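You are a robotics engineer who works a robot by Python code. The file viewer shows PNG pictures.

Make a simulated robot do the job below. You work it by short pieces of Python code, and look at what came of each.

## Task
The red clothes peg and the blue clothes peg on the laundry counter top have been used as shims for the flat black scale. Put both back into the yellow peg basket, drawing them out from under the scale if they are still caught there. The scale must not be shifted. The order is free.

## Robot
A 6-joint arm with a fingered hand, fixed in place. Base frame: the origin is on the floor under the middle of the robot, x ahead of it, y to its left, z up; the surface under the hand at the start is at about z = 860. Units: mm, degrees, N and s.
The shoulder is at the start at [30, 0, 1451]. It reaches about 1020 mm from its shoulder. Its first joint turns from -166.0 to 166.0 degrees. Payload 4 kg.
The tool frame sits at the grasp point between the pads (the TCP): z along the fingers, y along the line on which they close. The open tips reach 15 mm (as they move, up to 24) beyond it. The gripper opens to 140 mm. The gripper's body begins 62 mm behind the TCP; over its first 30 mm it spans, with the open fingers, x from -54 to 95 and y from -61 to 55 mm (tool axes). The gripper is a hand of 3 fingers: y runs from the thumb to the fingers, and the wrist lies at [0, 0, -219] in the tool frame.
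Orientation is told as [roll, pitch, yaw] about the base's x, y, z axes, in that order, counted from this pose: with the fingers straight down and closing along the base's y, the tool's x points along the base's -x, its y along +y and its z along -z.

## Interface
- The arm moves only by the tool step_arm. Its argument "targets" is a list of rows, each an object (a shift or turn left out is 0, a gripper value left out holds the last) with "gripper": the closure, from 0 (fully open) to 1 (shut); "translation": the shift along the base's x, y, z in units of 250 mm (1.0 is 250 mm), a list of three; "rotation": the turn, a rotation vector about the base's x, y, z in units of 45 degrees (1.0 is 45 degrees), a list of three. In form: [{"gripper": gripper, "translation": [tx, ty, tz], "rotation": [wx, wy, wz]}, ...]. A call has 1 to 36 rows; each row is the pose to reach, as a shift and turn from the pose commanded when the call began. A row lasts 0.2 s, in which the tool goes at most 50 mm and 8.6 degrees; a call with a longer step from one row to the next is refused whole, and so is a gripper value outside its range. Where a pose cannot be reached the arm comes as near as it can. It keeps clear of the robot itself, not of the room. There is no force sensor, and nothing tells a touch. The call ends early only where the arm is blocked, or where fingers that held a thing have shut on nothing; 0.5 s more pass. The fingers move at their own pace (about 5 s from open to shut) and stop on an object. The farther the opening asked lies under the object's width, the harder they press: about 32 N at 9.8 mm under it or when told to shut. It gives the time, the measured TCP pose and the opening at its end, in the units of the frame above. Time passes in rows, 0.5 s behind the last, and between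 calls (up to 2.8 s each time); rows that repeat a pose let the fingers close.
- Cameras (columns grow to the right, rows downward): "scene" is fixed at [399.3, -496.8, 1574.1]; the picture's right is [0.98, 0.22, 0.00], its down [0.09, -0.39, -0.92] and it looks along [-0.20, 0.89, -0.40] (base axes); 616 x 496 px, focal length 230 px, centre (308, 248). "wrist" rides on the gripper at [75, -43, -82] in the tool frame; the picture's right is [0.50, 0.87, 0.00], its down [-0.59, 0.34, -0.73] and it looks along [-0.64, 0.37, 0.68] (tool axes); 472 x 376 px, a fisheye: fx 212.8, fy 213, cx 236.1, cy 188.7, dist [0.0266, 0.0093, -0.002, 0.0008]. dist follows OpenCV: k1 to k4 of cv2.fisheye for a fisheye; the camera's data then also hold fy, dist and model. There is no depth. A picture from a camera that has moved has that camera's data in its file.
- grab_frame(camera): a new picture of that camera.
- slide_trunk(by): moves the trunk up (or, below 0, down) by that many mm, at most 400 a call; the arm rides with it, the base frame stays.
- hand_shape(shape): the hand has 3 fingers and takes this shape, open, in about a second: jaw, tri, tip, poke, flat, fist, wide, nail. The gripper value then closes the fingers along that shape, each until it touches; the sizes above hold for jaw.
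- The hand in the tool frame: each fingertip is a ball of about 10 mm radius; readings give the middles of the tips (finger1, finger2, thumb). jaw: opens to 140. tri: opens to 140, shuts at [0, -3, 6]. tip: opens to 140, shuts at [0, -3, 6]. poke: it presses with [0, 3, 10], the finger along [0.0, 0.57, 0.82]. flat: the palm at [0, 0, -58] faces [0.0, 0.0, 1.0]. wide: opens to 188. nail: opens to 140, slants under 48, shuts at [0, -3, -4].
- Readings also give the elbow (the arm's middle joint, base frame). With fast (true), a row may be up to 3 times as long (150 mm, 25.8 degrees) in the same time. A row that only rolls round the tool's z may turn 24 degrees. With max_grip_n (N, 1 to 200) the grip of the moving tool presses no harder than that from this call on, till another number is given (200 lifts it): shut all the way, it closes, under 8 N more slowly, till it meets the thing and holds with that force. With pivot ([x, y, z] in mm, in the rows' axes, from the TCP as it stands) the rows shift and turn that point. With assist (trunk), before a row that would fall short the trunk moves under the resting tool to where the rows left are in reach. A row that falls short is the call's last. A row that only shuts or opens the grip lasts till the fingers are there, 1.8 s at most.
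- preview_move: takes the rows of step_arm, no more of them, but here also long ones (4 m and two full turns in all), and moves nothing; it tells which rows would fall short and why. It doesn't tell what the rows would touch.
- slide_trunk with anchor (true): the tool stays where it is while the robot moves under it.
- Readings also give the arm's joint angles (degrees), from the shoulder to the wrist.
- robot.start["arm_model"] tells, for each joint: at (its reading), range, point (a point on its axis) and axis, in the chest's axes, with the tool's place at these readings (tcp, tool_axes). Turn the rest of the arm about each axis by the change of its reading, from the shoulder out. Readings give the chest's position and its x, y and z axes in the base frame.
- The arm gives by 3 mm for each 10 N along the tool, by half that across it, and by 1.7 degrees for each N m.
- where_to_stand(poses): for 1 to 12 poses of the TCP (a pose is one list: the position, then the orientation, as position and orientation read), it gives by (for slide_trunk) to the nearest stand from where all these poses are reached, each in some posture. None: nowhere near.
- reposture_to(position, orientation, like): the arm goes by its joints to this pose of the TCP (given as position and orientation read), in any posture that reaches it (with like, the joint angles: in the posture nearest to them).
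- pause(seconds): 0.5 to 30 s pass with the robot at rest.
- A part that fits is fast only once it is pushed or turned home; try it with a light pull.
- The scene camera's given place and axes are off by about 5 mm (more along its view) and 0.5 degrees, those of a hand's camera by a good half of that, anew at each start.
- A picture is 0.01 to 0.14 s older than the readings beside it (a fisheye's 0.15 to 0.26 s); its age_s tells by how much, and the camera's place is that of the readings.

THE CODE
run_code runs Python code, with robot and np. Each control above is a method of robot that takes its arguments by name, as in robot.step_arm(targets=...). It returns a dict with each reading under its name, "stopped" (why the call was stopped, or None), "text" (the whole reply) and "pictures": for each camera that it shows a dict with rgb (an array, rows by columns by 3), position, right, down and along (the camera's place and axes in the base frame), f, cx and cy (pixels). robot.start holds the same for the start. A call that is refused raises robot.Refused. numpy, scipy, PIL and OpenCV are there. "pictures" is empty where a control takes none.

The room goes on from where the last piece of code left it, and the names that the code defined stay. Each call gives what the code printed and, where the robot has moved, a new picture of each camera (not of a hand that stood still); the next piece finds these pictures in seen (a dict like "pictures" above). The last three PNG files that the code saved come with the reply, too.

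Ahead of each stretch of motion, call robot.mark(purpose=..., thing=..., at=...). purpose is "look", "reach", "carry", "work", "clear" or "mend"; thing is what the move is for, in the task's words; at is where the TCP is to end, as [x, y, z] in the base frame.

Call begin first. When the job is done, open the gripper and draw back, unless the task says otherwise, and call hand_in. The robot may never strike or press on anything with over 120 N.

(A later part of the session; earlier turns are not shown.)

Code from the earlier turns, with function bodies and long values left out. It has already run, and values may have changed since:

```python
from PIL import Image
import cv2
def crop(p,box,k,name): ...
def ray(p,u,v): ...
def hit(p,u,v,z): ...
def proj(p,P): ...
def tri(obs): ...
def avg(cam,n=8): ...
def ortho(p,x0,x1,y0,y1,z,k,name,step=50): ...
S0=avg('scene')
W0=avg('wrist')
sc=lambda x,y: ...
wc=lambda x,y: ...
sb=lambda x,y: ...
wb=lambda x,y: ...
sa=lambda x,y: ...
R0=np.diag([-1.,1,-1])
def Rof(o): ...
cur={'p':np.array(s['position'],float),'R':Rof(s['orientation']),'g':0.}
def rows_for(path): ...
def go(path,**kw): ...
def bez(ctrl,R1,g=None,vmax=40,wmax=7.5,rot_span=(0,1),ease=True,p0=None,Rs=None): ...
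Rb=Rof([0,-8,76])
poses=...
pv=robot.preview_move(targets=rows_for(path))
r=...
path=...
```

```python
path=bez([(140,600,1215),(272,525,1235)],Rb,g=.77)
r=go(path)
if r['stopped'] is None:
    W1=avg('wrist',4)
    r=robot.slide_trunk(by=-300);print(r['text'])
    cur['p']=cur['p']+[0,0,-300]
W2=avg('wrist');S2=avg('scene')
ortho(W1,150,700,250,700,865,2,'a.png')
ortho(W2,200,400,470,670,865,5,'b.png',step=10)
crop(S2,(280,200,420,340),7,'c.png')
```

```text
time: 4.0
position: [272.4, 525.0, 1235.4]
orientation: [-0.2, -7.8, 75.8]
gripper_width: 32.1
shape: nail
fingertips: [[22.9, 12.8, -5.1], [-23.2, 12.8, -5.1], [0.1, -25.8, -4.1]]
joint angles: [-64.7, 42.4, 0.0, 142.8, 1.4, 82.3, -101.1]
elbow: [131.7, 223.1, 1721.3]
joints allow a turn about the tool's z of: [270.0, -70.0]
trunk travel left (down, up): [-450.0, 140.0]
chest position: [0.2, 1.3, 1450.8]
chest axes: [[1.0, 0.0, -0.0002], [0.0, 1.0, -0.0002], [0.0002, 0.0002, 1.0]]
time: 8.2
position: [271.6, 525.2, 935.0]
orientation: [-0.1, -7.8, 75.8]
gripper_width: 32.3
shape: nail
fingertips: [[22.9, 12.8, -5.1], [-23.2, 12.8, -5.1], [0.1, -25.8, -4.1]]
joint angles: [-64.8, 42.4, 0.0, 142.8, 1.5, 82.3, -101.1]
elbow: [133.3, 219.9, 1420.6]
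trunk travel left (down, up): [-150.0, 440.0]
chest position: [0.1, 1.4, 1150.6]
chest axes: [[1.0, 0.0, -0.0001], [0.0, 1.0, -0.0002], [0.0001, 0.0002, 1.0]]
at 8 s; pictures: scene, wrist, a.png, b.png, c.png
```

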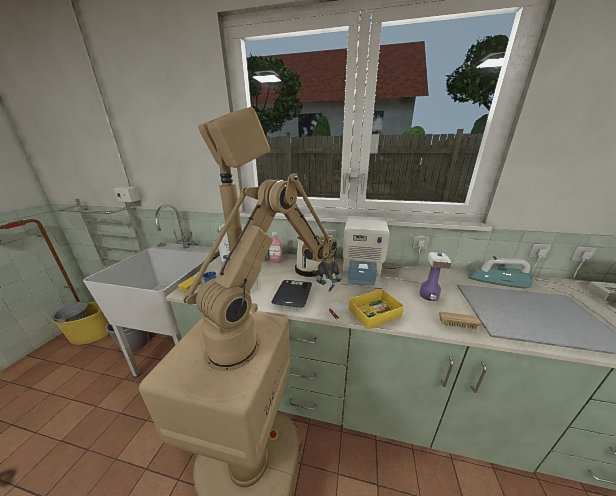

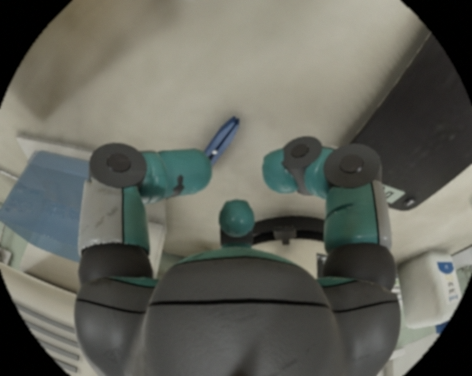

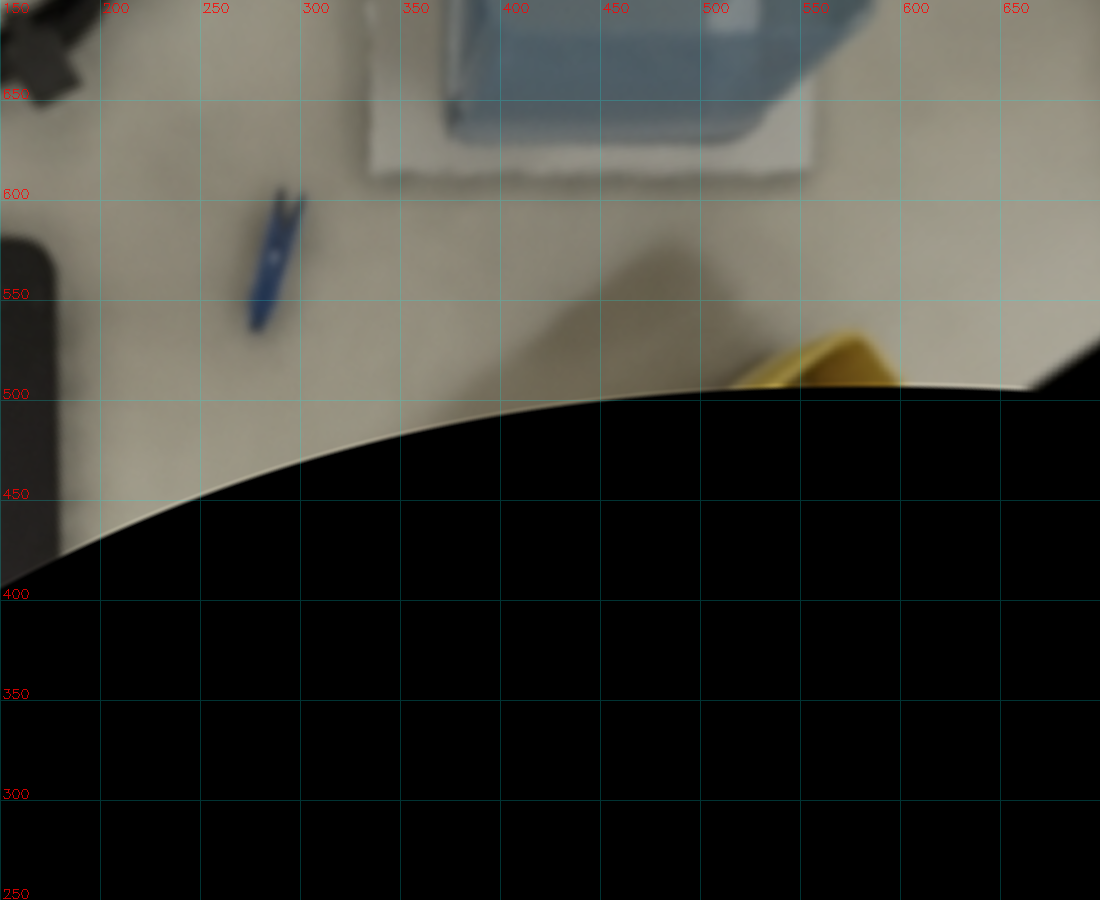

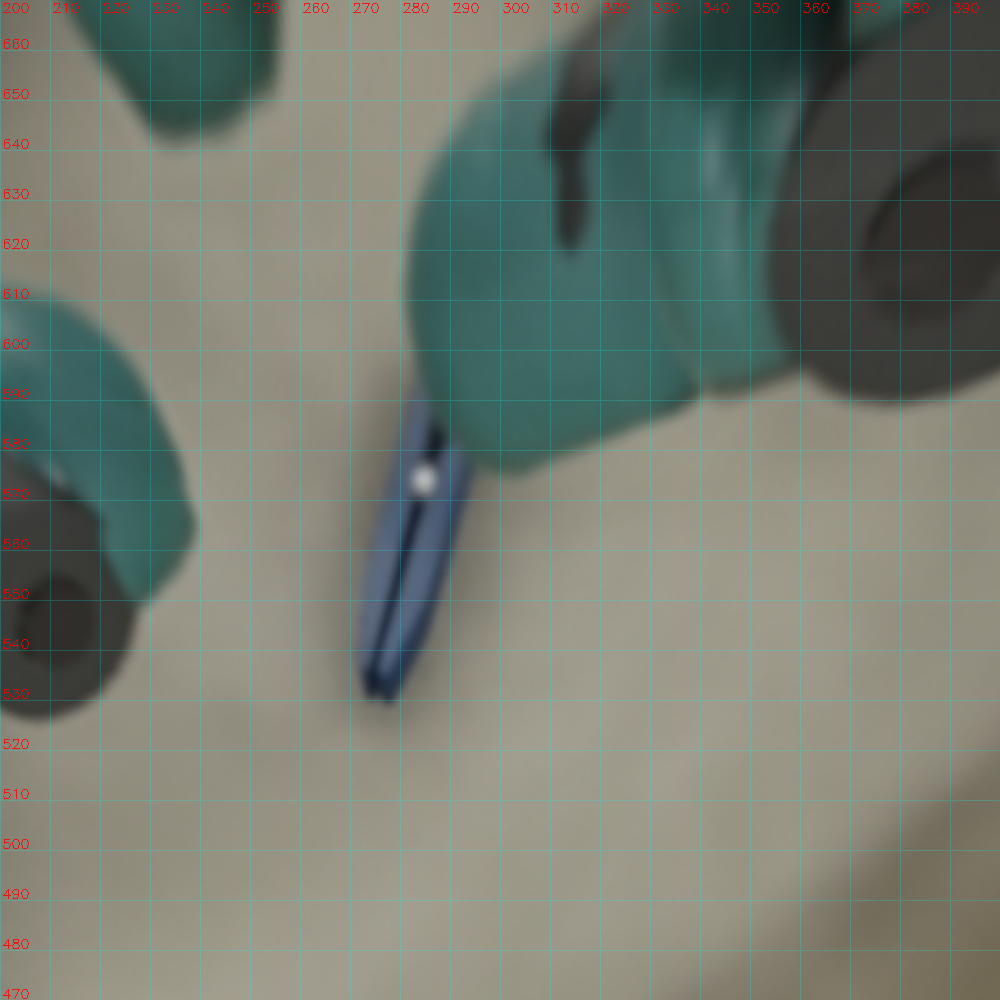

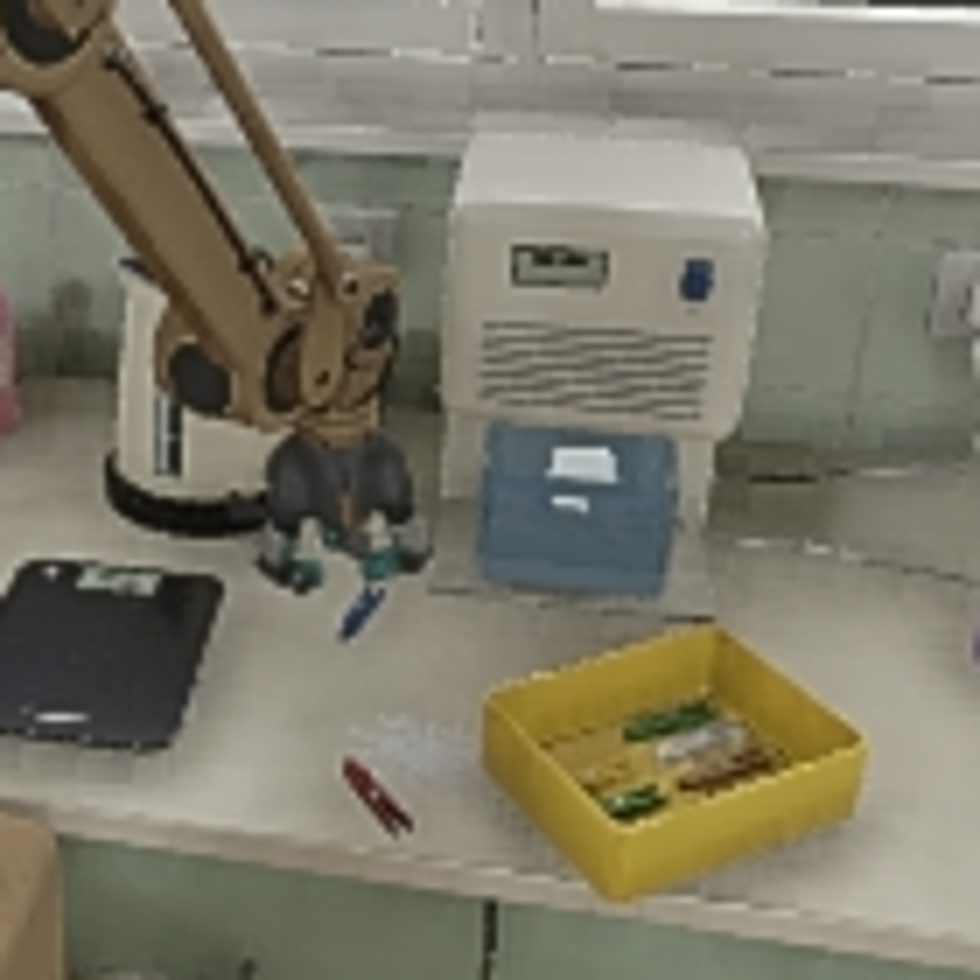

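```python
def toolR(r): return Rof(r['orientation']).as_matrix()@R0
def draw_tips(p,r,box,k,name,extra=()):
    im=np.array(Image.fromarray(p['rgb'].astype(np.uint8)).crop(box).resize(((box[2]-box[0])*k,(box[3]-box[1])*k),Image.BICUBIC))
    T=toolR(r)
    f=lambda X:tuple(np.round((proj(p,X)+.5-box[:2])*k).astype(int).tolist())
    for t in r['fingertips']:
        C=np.array(r['position'])+T@np.array(t);d=C-p['position'];d/=np.linalg.norm(d)
        a=np.cross(d,[1,0,0]);a/=np.linalg.norm(a);b=np.cross(d,a)
        for th in np.linspace(0,6.28,40): cv2.circle(im,f(C+10*(a*np.cos(th)+b*np.sin(th))),1,(255,0,0),-1)
    for X in extra: cv2.circle(im,f(X),2,(255,255,0),-1)
    Image.fromarray(im).save(name)
r2=r
draw_tips(W2,r2,(130,90,340,260),5,'a.png',[r2['position']])
wr=np.array(r2['position'])+toolR(r2)@[0,0,-219]
draw_tips(S2,r2,(295,225,355,300),14,'b.png',[wr+[x,0,0] for x in range(0,61,10)])
crop(W1,(190,0,290,90),10,'c.png')
o1=lambda x,y:proj(W1,[150+x/2,700-y/2,865])
o2=lambda x,y:proj(W2,[200+x/5,670-y/5,865])
print('spring',tri([(W1,*o1(274,257)),(W2,*o2(424,479))]))
print('tip',tri([(W1,*o1(256,331)),(W2,*o2(378,690)),(W0,*wb(228,127))]))
print('tail',tri([(W1,*o1(293,192)),(W0,*wb(382,226))]))
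print('corner',tri([(W1,*o1(369,178)),(W0,*wb(372,300))]))
for z in (860,865,870,875): print(z,hit(W2,*o2(424,479),z),hit(W1,*o1(274,257),z))
```

```text
spring (array([286.07029806, 570.1846617 , 869.08556391]), [array([0.5, 0.1]), array([-1.1, -0.2])])
tip (array([276.33790408, 532.78152045, 863.5143991 ]), [array([ 1.1, -0.7]), array([-1. , -0.5]), array([0.6, 0.7])])
tail (array([295.73912232, 602.15224392, 861.41607609]), [array([ 0.7, -1.3]), array([0.8, 0.9])])
corner (array([334.42416315, 610.87110447, 860.65970975]), [array([ 0.4, -0.7]), array([0.4, 0.5])])
860 [284.51370966 579.20135724 860.        ] [286.97421065 573.11807558 860.        ]
865 [284.79895763 574.20131108 865.        ] [287.04825836 571.53986731 865.        ]
870 [285.0842056  569.20126491 870.        ] [287.12230607 569.96165905 870.        ]
875 [285.36945357 564.20121875 875.        ] [287.19635378 568.38345078 875.        ]
at 8 s; pictures: a.png, b.png, c.png
```

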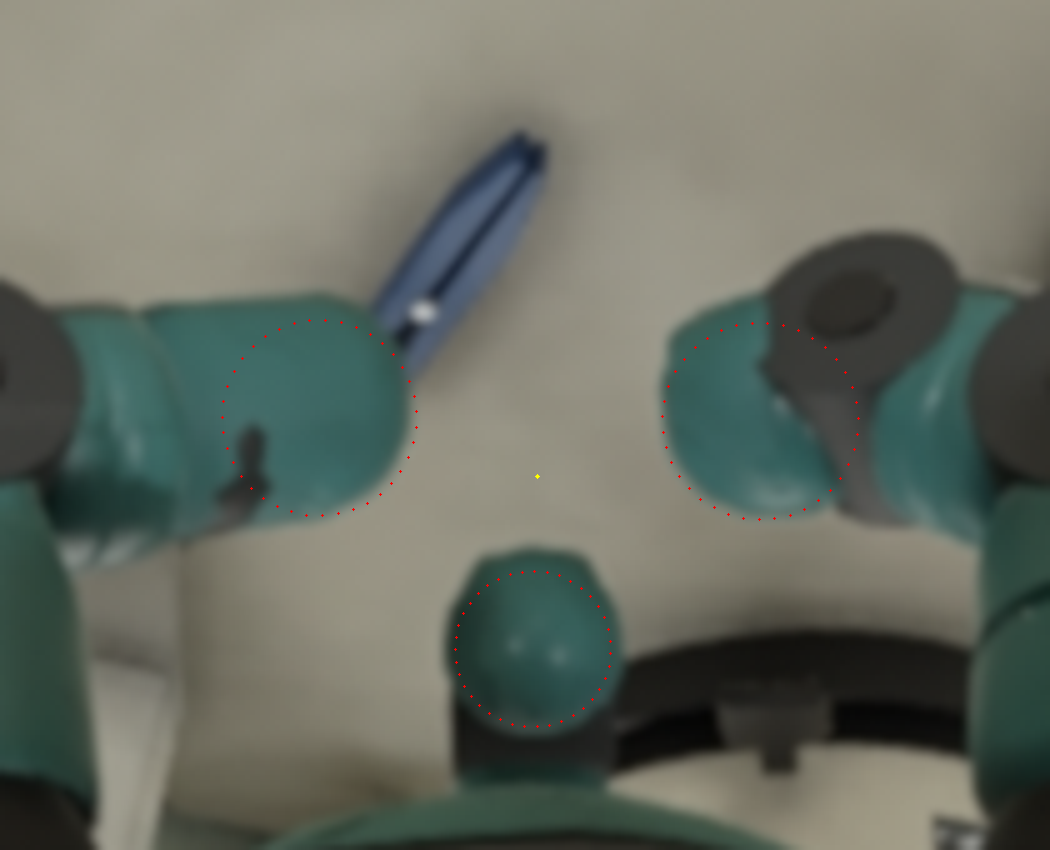

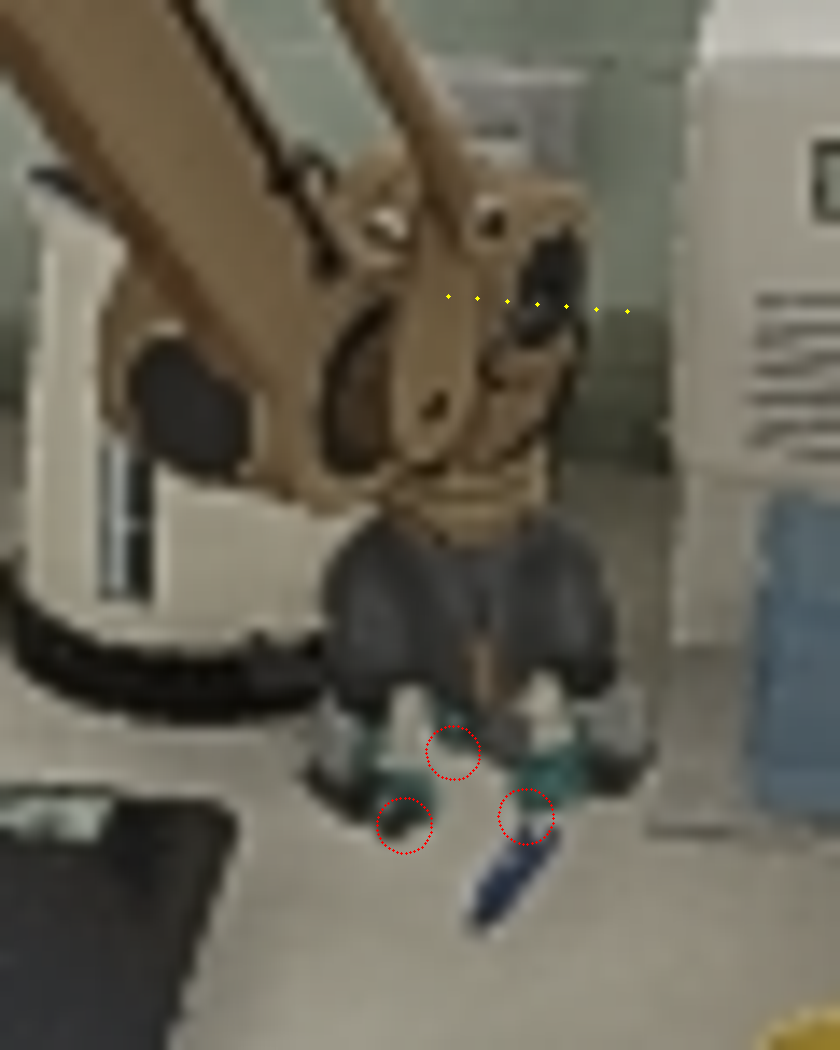

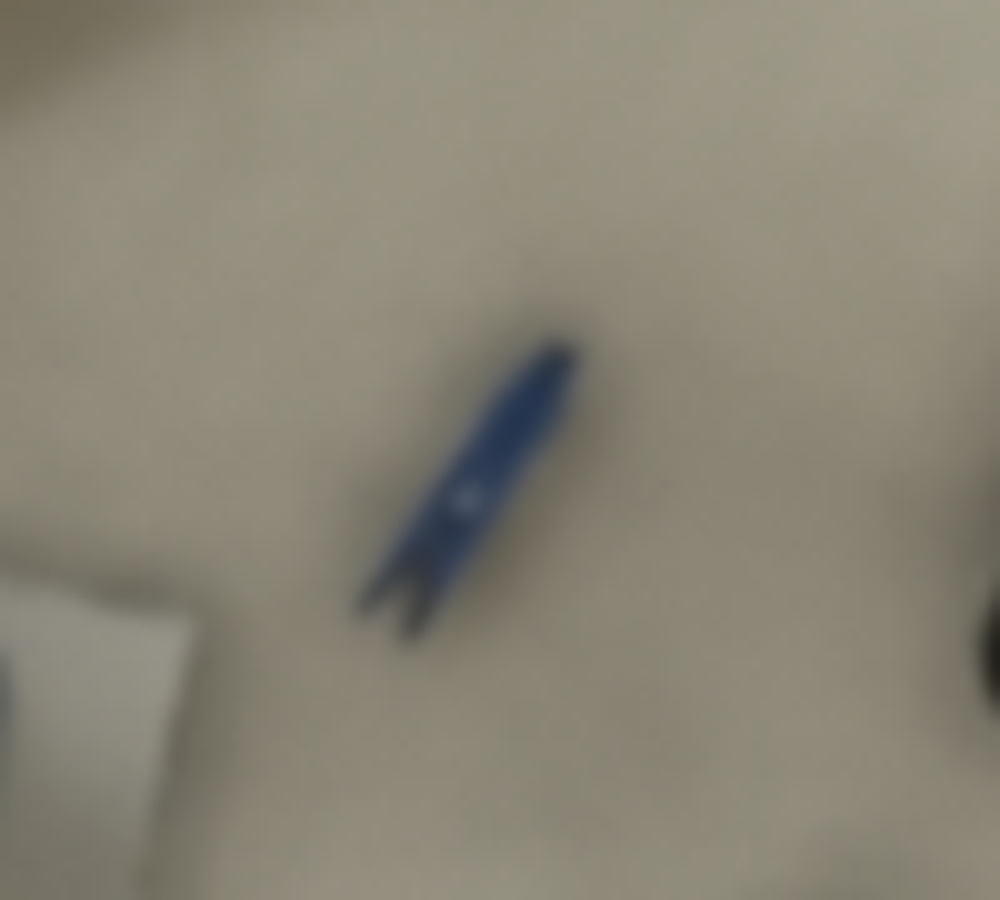

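```python
Rg=Rof([0,0,75])
robot.mark(purpose='reach',thing='blue clothes peg',at=[277.7,566.7,866])
path=bez([(277.7,566.7,925),(277.7,566.7,886)],Rg,g=.68,vmax=22)
pv=robot.preview_move(targets=rows_for(path+[((277.7,566.7,862),Rg,None)]));print(pv['text'])
if 'every row' in pv['text']:
    r3=go(path)
    W3=avg('wrist');S3=avg('scene',4)
    draw_tips(W3,r3,(130,70,340,260),5,'a.png',[r3['position']])
    ortho(W3,230,340,510,620,869,9,'b.png',step=10)
    crop(S3,(280,200,420,340),7,'c.png')
```

```text
every row is in reach
fingertips at the last pose, as now bent (base frame): [[259.0, 548.0, 867.0], [270.0, 592.0, 867.0], [302.0, 560.0, 866.0]]
time: 9.6
position: [277.2, 567.1, 885.9]
orientation: [0.1, 0.0, 75.1]
gripper_width: 44.1
shape: nail
fingertips: [[27.6, 15.7, -4.3], [-28.1, 16.1, -5.0], [1.0, -32.8, -3.3]]
joint angles: [-66.4, 55.1, 0.0, 139.1, 0.1, 90.0, -98.6]
elbow: [148.8, 274.4, 1358.5]
joints allow a turn about the tool's z of: [270.0, -70.0]
trunk travel left (down, up): [-150.0, 440.0]
chest position: [0.1, 1.3, 1150.6]
chest axes: [[1.0, 0.0, -0.0001], [0.0, 1.0, -0.0002], [0.0001, 0.0002, 1.0]]
at 10 s; pictures: scene, wrist, a.png, b.png, c.png
```

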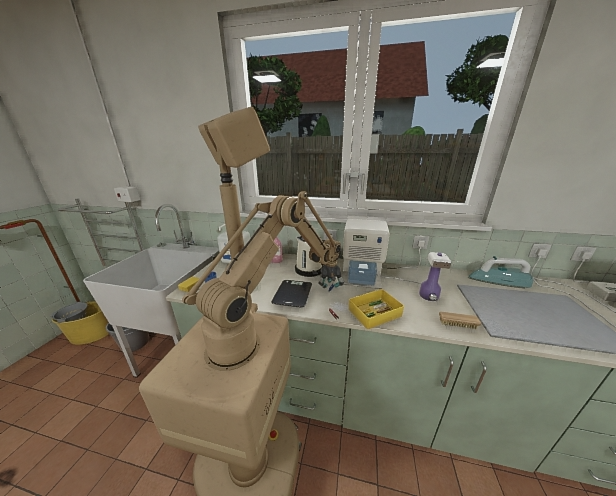

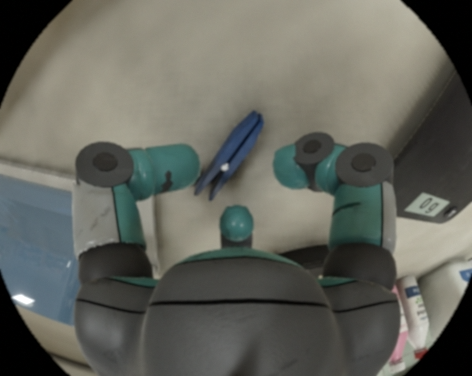

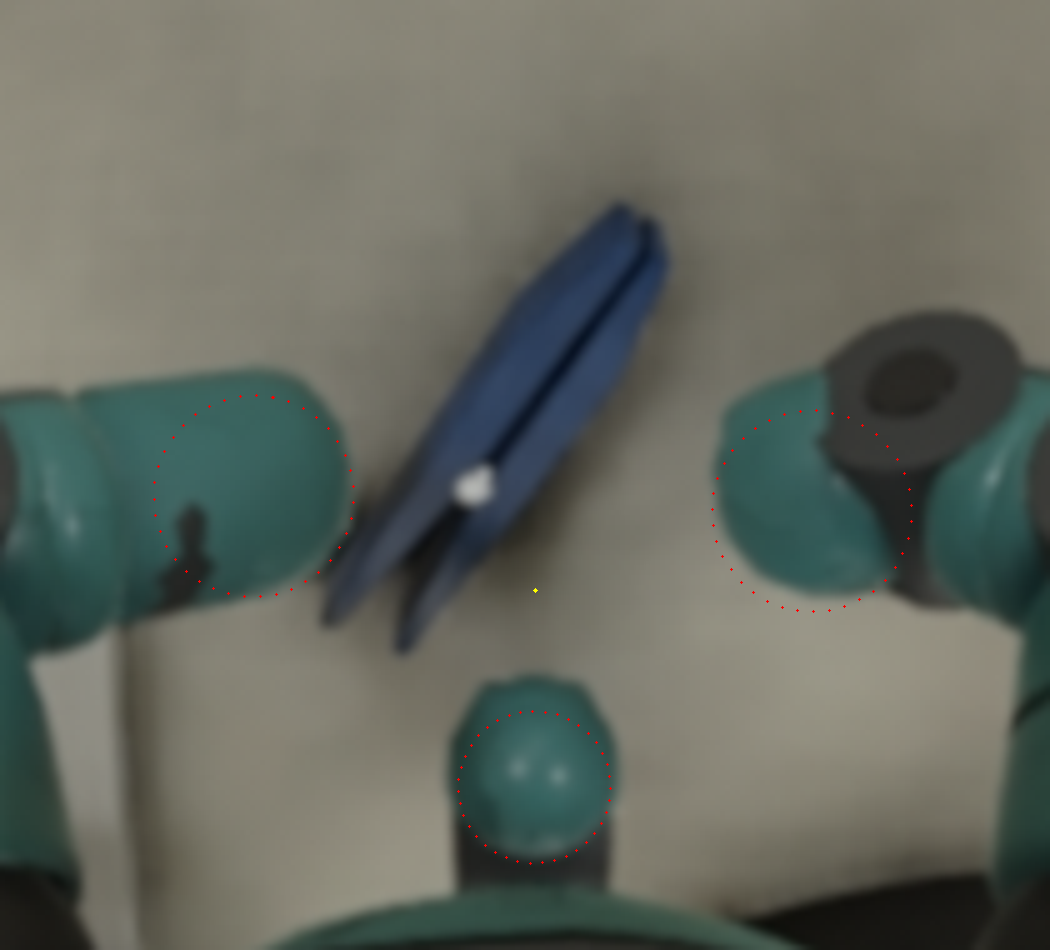

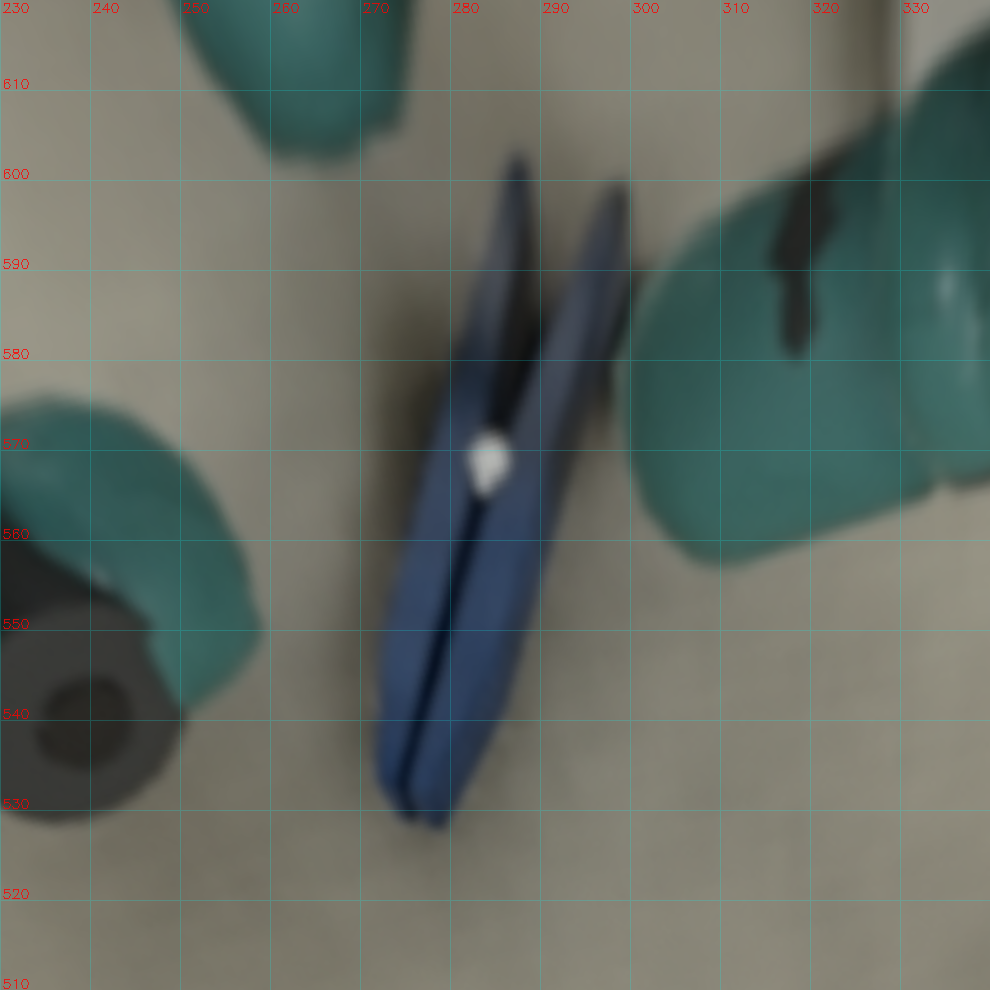

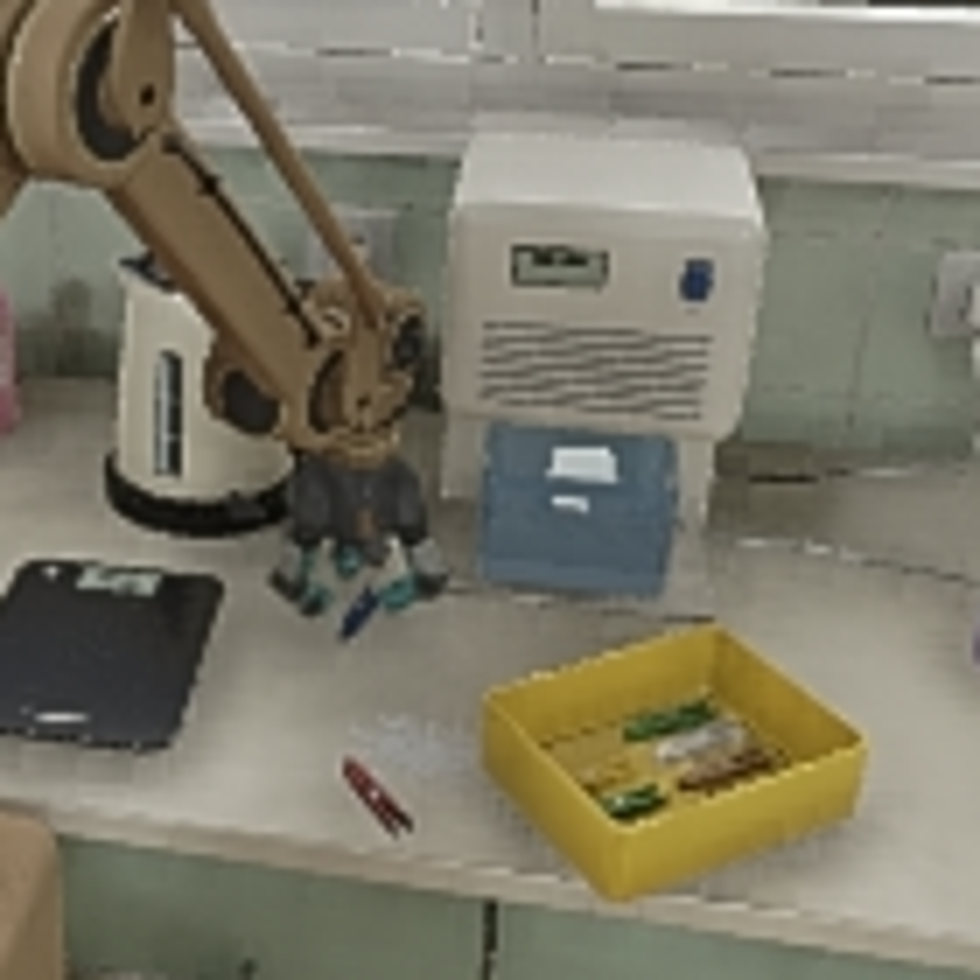

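```python
G=np.array([276.7,566.,865.5])
r=go([(G+[0,0,11],Rg,None),(G+[0,0,4],Rg,None),(G,Rg,None),(G,Rg,1.0)],max_grip_n=5)
W4=avg('wrist',3);draw_tips(W4,r,(130,70,340,260),5,'a.png',[r['position']])
```

```text
time: 12.2
position: [276.7, 567.2, 864.4]
orientation: [0.1, 0.0, 75.1]
gripper_width: 22.2
shape: nail
fingertips: [[16.5, 9.7, -5.5], [-16.1, 9.0, -4.6], [-0.2, -21.2, -6.5]]
joint angles: [-66.5, 57.5, 0.0, 141.2, 0.1, 90.0, -98.6]
elbow: [150.0, 283.3, 1345.2]
joints allow a turn about the tool's z of: [270.0, -70.0]
trunk travel left (down, up): [-150.0, 440.0]
chest position: [0.1, 1.3, 1150.6]
chest axes: [[1.0, 0.0, -0.0001], [0.0, 1.0, -0.0002], [0.0001, 0.0002, 1.0]]
at 12 s; pictures: scene, wrist, a.png
```

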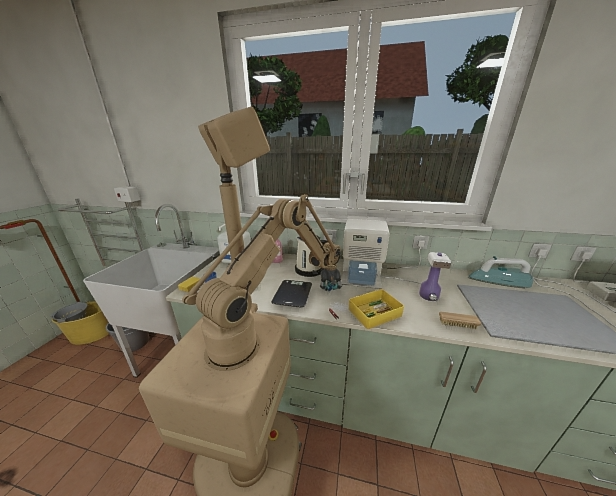

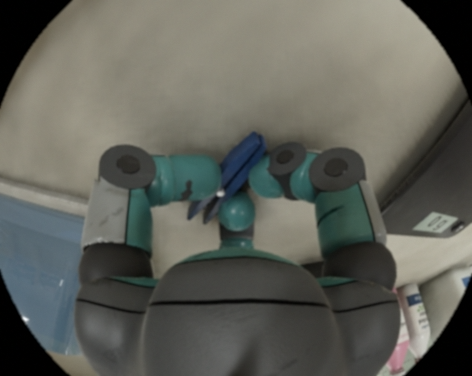

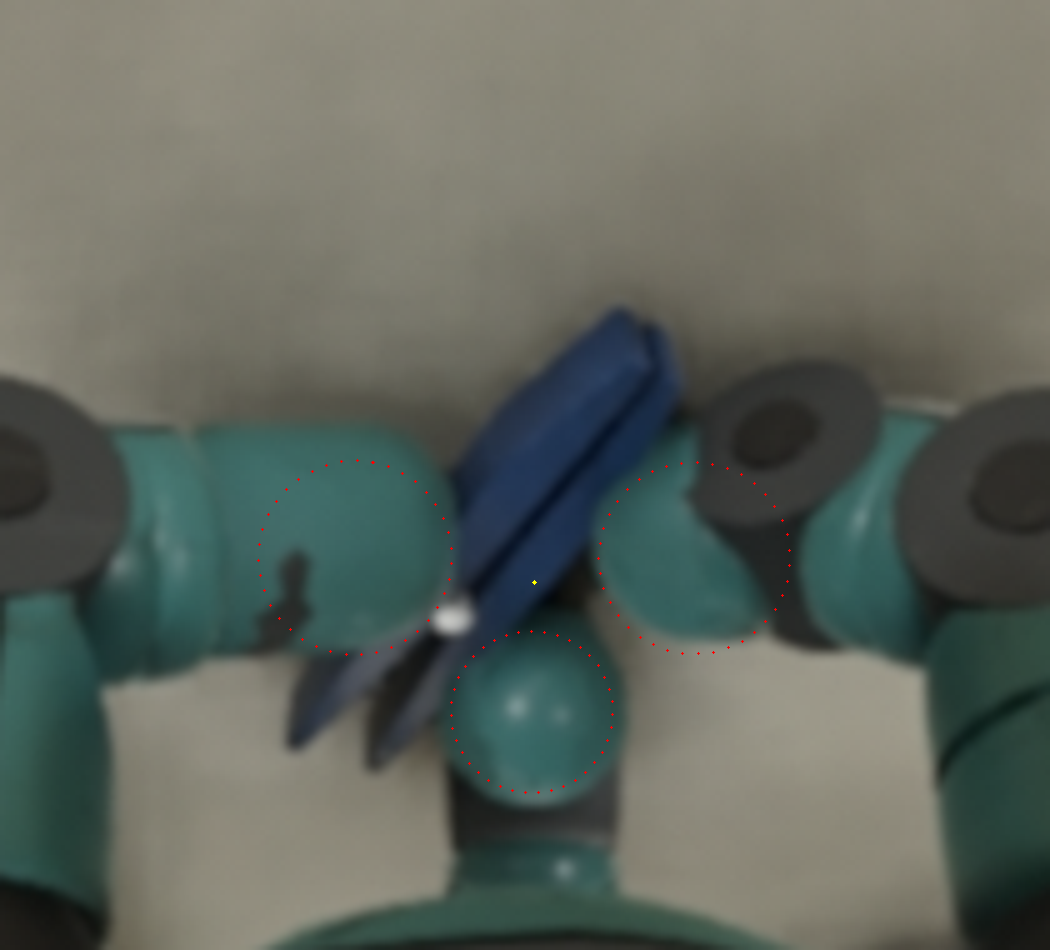

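```python
Rk=Rof([0,0,37])
robot.mark(purpose='carry',thing='blue clothes peg',at=[500,415,885])
lift=[(G+[0,0,8*i],Rg,None) for i in (1,2,3)]
path=lift+bez([(277,545,985),(380,440,1010),(498,413,965)],Rk,p0=lift[-1][0],Rs=Rg,vmax=38,rot_span=(.2,1))
pv=robot.preview_move(targets=rows_for(path));print(len(path),pv['text'])
if 'every row' in pv['text']:
    r5=go(path)
    W5=avg('wrist');S5=avg('scene',4)
    crop(W5,(60,0,420,300),3,'a.png')
    ortho(W5,370,660,270,560,917,3.5,'b.png',step=20)
    ortho(W5,370,660,270,560,868,3.5,'c.png',step=20)
```

```text
14 every row is in reach
fingertips at the last pose, as now bent (base frame): [[478.0, 411.0, 970.0], [505.0, 430.0, 970.0], [510.0, 396.0, 971.0]]
time: 15.6
position: [497.6, 413.1, 964.9]
orientation: [0.0, 0.1, 37.1]
gripper_width: 20.9
shape: nail
fingertips: [[16.0, 8.4, -3.4], [-15.8, 8.6, -4.0], [0.2, -19.3, -5.4]]
joint angles: [-41.5, 46.8, 0.0, 129.9, 0.0, 90.0, -85.6]
elbow: [227.5, 175.8, 1401.2]
joints allow a turn about the tool's z of: [250.0, -80.0]
trunk travel left (down, up): [-150.0, 440.0]
chest position: [0.1, 1.3, 1150.6]
chest axes: [[1.0, 0.0, -0.0001], [0.0, 1.0, -0.0002], [0.0001, 0.0002, 1.0]]
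at 16 s; pictures: scene, wrist, a.png, b.png, c.png
```

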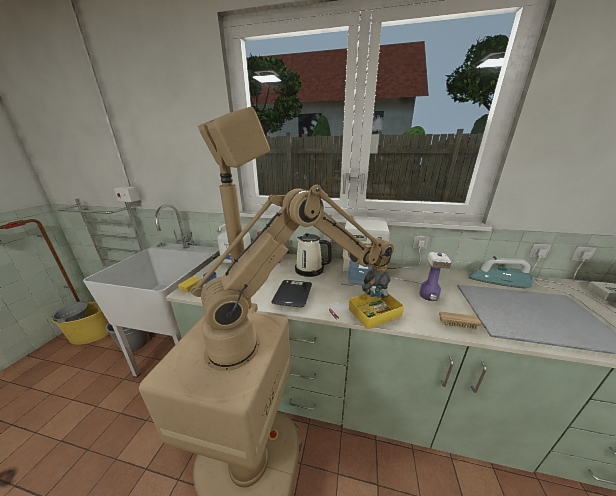

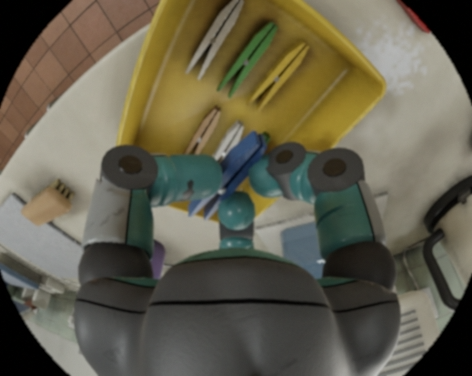

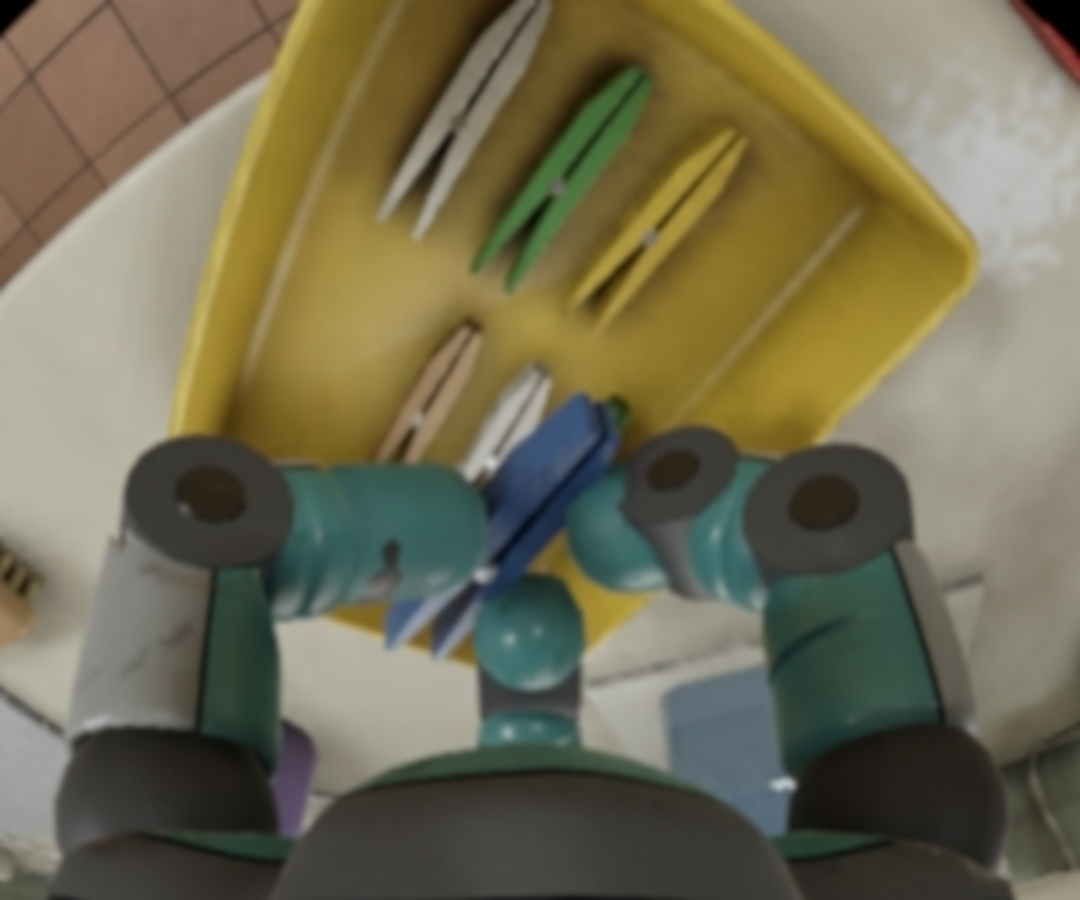

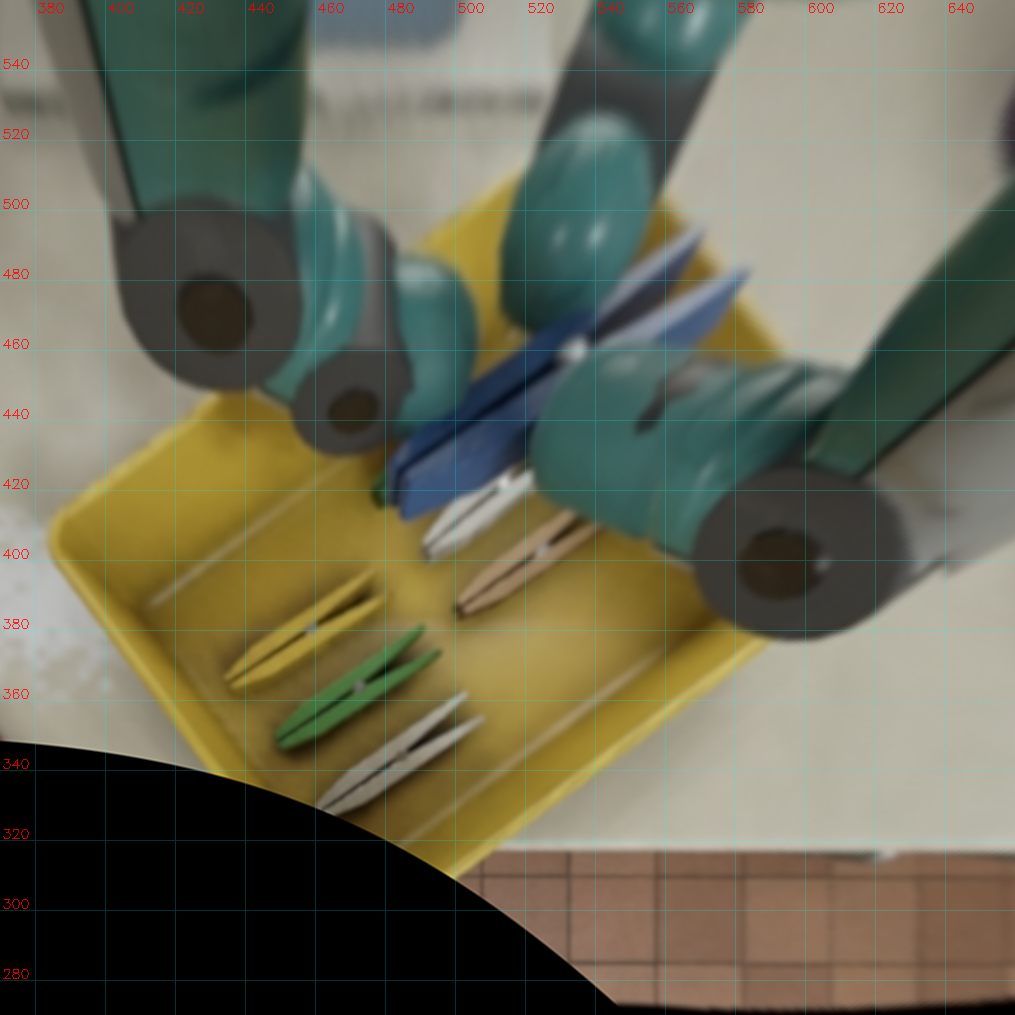

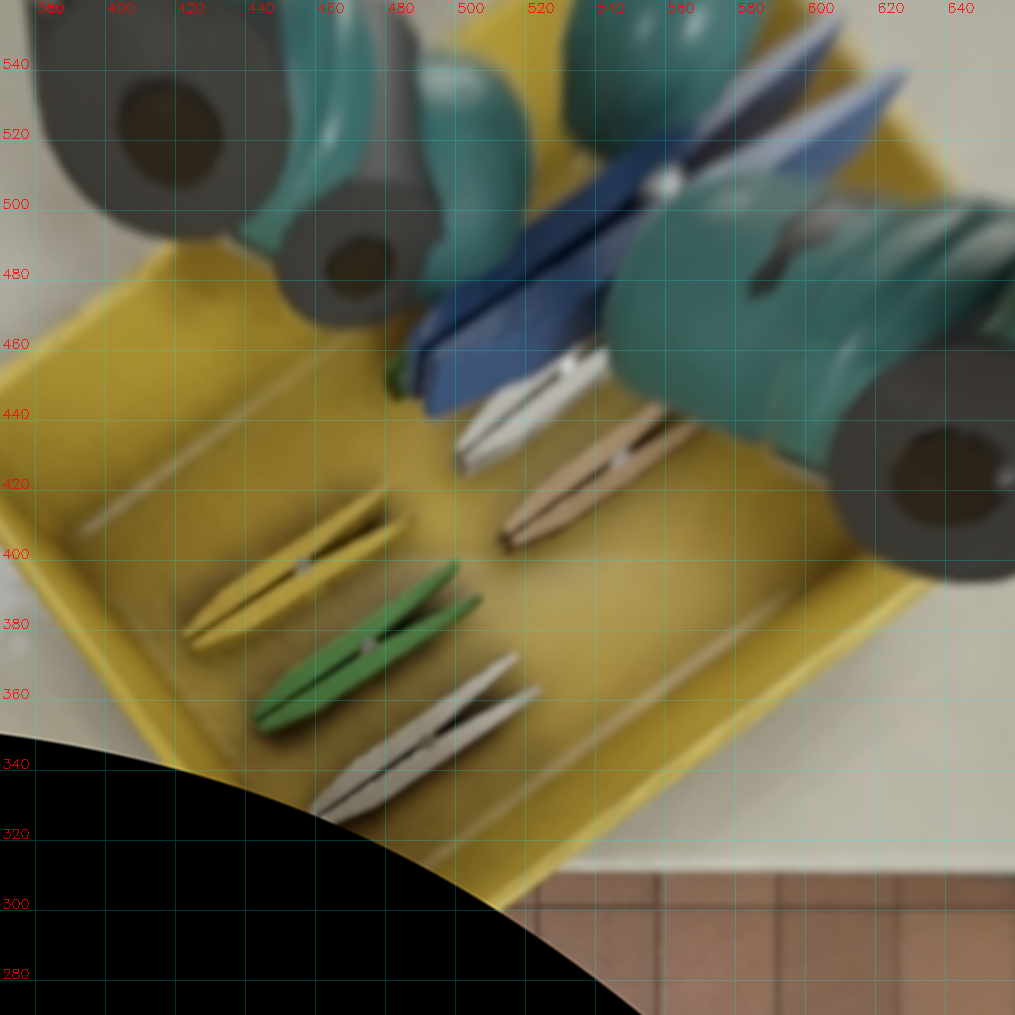

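```python
T=toolR(r5);P0=np.array(r5['position'])
def tool_hit(p,u,v,n,d0):
    o=T.T@(p['position']-P0);d=T.T@ray(p,u,v);n=np.array(n,float);return np.round(o+d*(d0-n@o)/(n@d),1)
wa=lambda x,y:(60+x/3-.5,y/3-.5)
for q in [(211,495),(126,495),(292,505),(200,436),(215,568)]: print('thumb',tool_hit(W5,*wa(*q),[1,0,0],11))
for q in [(823,502),(746,505),(908,490),(830,443),(820,570)]: print('f1',tool_hit(W5,*wa(*q),[.5,-.866,0],11))
U=np.array([np.cos(np.radians(36)),np.sin(np.radians(36)),0]);V=np.array([-U[1],U[0],0])
for z in (910,917,925):
    print(z,[np.round([hit(W5,*wa(*q),z)@U,hit(W5,*wa(*q),z)@V]).tolist() for q in [(975,260),(820,440),(730,5),(298,5),(172,430),(330,620),(470,665),(640,605)]])
print([np.round([hit(W5,*wa(*q),862)@U,hit(W5,*wa(*q),862)@V]).tolist() for q in [(860,210),(675,420),(400,5),(245,385)]])
```

```text
thumb [ 11.  -55.3 -24.1]
thumb [ 11.  -65.2 -29.3]
thumb [ 11.  -44.8 -20.5]
thumb [ 11.  -60.7 -14.6]
thumb [ 11.  -50.9 -34.8]
f1 [ 48.4  15.3 -22.1]
f1 [ 39.7  10.2 -17.4]
f1 [ 58.   20.8 -25.5]
f1 [ 52.5  17.6 -11.8]
f1 [ 45.1  13.3 -32.5]
910 [[549.0, 108.0], [613.0, 114.0], [546.0, 24.0], [588.0, -46.0], [703.0, -43.0], [760.0, 25.0], [758.0, 81.0], [696.0, 114.0]]
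917 [[550.0, 102.0], [611.0, 108.0], [548.0, 23.0], [587.0, -44.0], [696.0, -41.0], [750.0, 24.0], [748.0, 77.0], [689.0, 108.0]]
925 [[551.0, 96.0], [608.0, 101.0], [549.0, 21.0], [586.0, -42.0], [688.0, -39.0], [739.0, 22.0], [737.0, 72.0], [682.0, 101.0]]
[[557.0, 102.0], [652.0, 103.0], [582.0, -37.0], [715.0, -35.0]]
at 16 s; pictures: none, as the robot has not moved
```

```python
Rk=Rof([0,0,36]);Z=np.array([0,0,1.])
B=672*U+46*V+879*Z;print(B)
for q in [(175,405),(273,525)]: print(hit(S0,*sa(*q),877))
print(hit(W5,398,1,865),hit(W5,428,31,865))
down=bez([B+70*Z,B],Rk,vmax=22)
Rr=Rof([0,0,-53])
up=[(B+15*Z,Rk,None),(B+40*Z,Rk,None)]
tor=bez([B+115*Z,(380,385,1000),(326,360,925)],Rr,p0=up[-1][0],Rs=Rk,g=.68,rot_span=(.1,.95),wmax=8.2)
print(len(down),len(tor),robot.preview_move(targets=rows_for(down+up+tor+[((329,362,895),Rr,None),((329,362,863),Rr,None)]))['text'])
for p,R,g in tor: print(np.round(p),np.round(R.as_euler('xyz',degrees=True)))
```

```text
[516.62129861 432.20647128 879.        ]
[301.21446151 390.58286152 877.        ]
[346.41463158 329.19724141 877.        ]
[330.2291508  355.93841174 865.        ] [296.83938515 386.17367088 865.        ]
6 16 every row is in reach
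fingertips at the last pose, as now bent (base frame): [[326.0, 380.0, 867.0], [345.0, 355.0, 867.0], [312.0, 350.0, 868.0]]
[516. 432. 927.] [ 0.  0. 36.]
[514. 431. 936.] [ 0.  0. 36.]
[509. 430. 946.] [ 0.  0. 32.]
[502. 427. 956.] [ 0.  0. 25.]
[491. 423. 965.] [ 0.  0. 18.]
[477. 418. 972.] [ 0.  0. 10.]
[460. 412. 976.] [0. 0. 2.]
[442. 405. 978.] [ 0.  0. -6.]
[422. 398. 978.] [  0.   0. -14.]
[403. 391. 974.] [  0.   0. -22.]
[384. 384. 968.] [  0.   0. -30.]
[367. 377. 961.] [  0.   0. -37.]
[353. 372. 952.] [  0.   0. -44.]
[341. 367. 942.] [  0.   0. -49.]
[332. 363. 933.] [  0.   0. -53.]
[326. 360. 925.] [  0.   0. -53.]
at 16 s; pictures: scene, wrist
```

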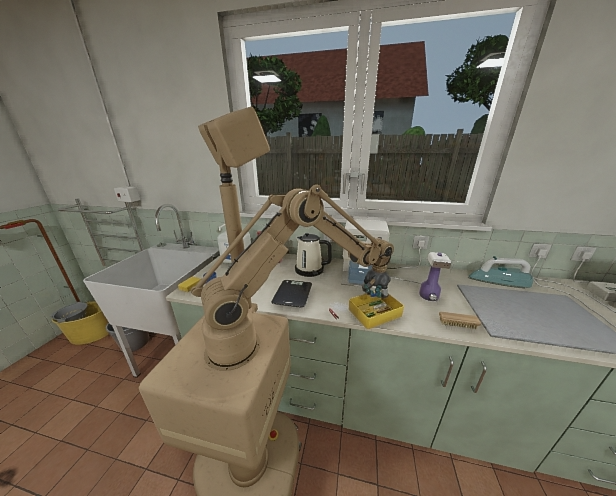

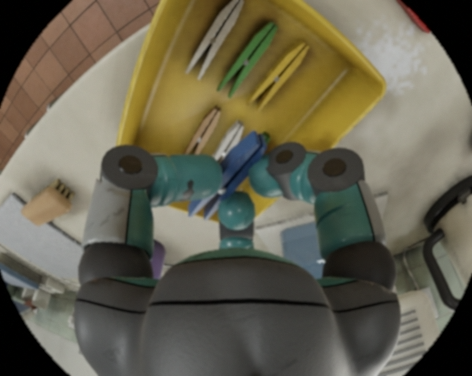

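```python
robot.mark(purpose='carry',thing='blue clothes peg',at=B.tolist())
r=go(down)
if r['stopped'] is None:
    robot.mark(purpose='clear',thing='blue clothes peg',at=(B+40*Z).tolist())
    r=go([(B,Rk,.73)])
W6=avg('wrist',3);S6=avg('scene',4)
crop(W6,(40,0,440,300),3,'a.png');crop(S6,(320,240,420,340),9,'b.png')
```

```text
time: 17.3
position: [515.3, 433.0, 878.7]
orientation: [-0.1, 0.0, 36.1]
gripper_width: 21.2
shape: nail
fingertips: [[16.1, 9.3, -5.4], [-15.9, 8.6, -5.2], [-0.3, -19.7, -5.7]]
joint angles: [-41.7, 59.4, 0.0, 135.1, -0.1, 90.0, -84.4]
elbow: [263.0, 206.5, 1335.0]
joints allow a turn about the tool's z of: [250.0, -80.0]
trunk travel left (down, up): [-150.0, 440.0]
chest position: [-0.0, 1.1, 1150.7]
chest axes: [[1.0, 0.0, 0.0], [0.0, 1.0, 0.0], [0.0, 0.0, 1.0]]
time: 18.7
position: [514.7, 433.7, 879.2]
orientation: [-0.3, 0.0, 36.1]
gripper_width: 39.6
shape: nail
fingertips: [[25.2, 15.0, -3.4], [-26.1, 14.8, -4.6], [-0.1, -29.8, -5.3]]
joint angles: [-41.8, 59.3, 0.0, 135.0, -0.2, 90.0, -84.3]
elbow: [262.4, 207.9, 1336.1]
joints allow a turn about the tool's z of: [250.0, -80.0]
trunk travel left (down, up): [-150.0, 440.0]
chest position: [-0.2, 1.3, 1150.6]
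chest axes: [[1.0, 0.0001, 0.0002], [-0.0001, 1.0, -0.0001], [-0.0002, 0.0001, 1.0]]
at 19 s; pictures: scene, wrist, a.png, b.png
```

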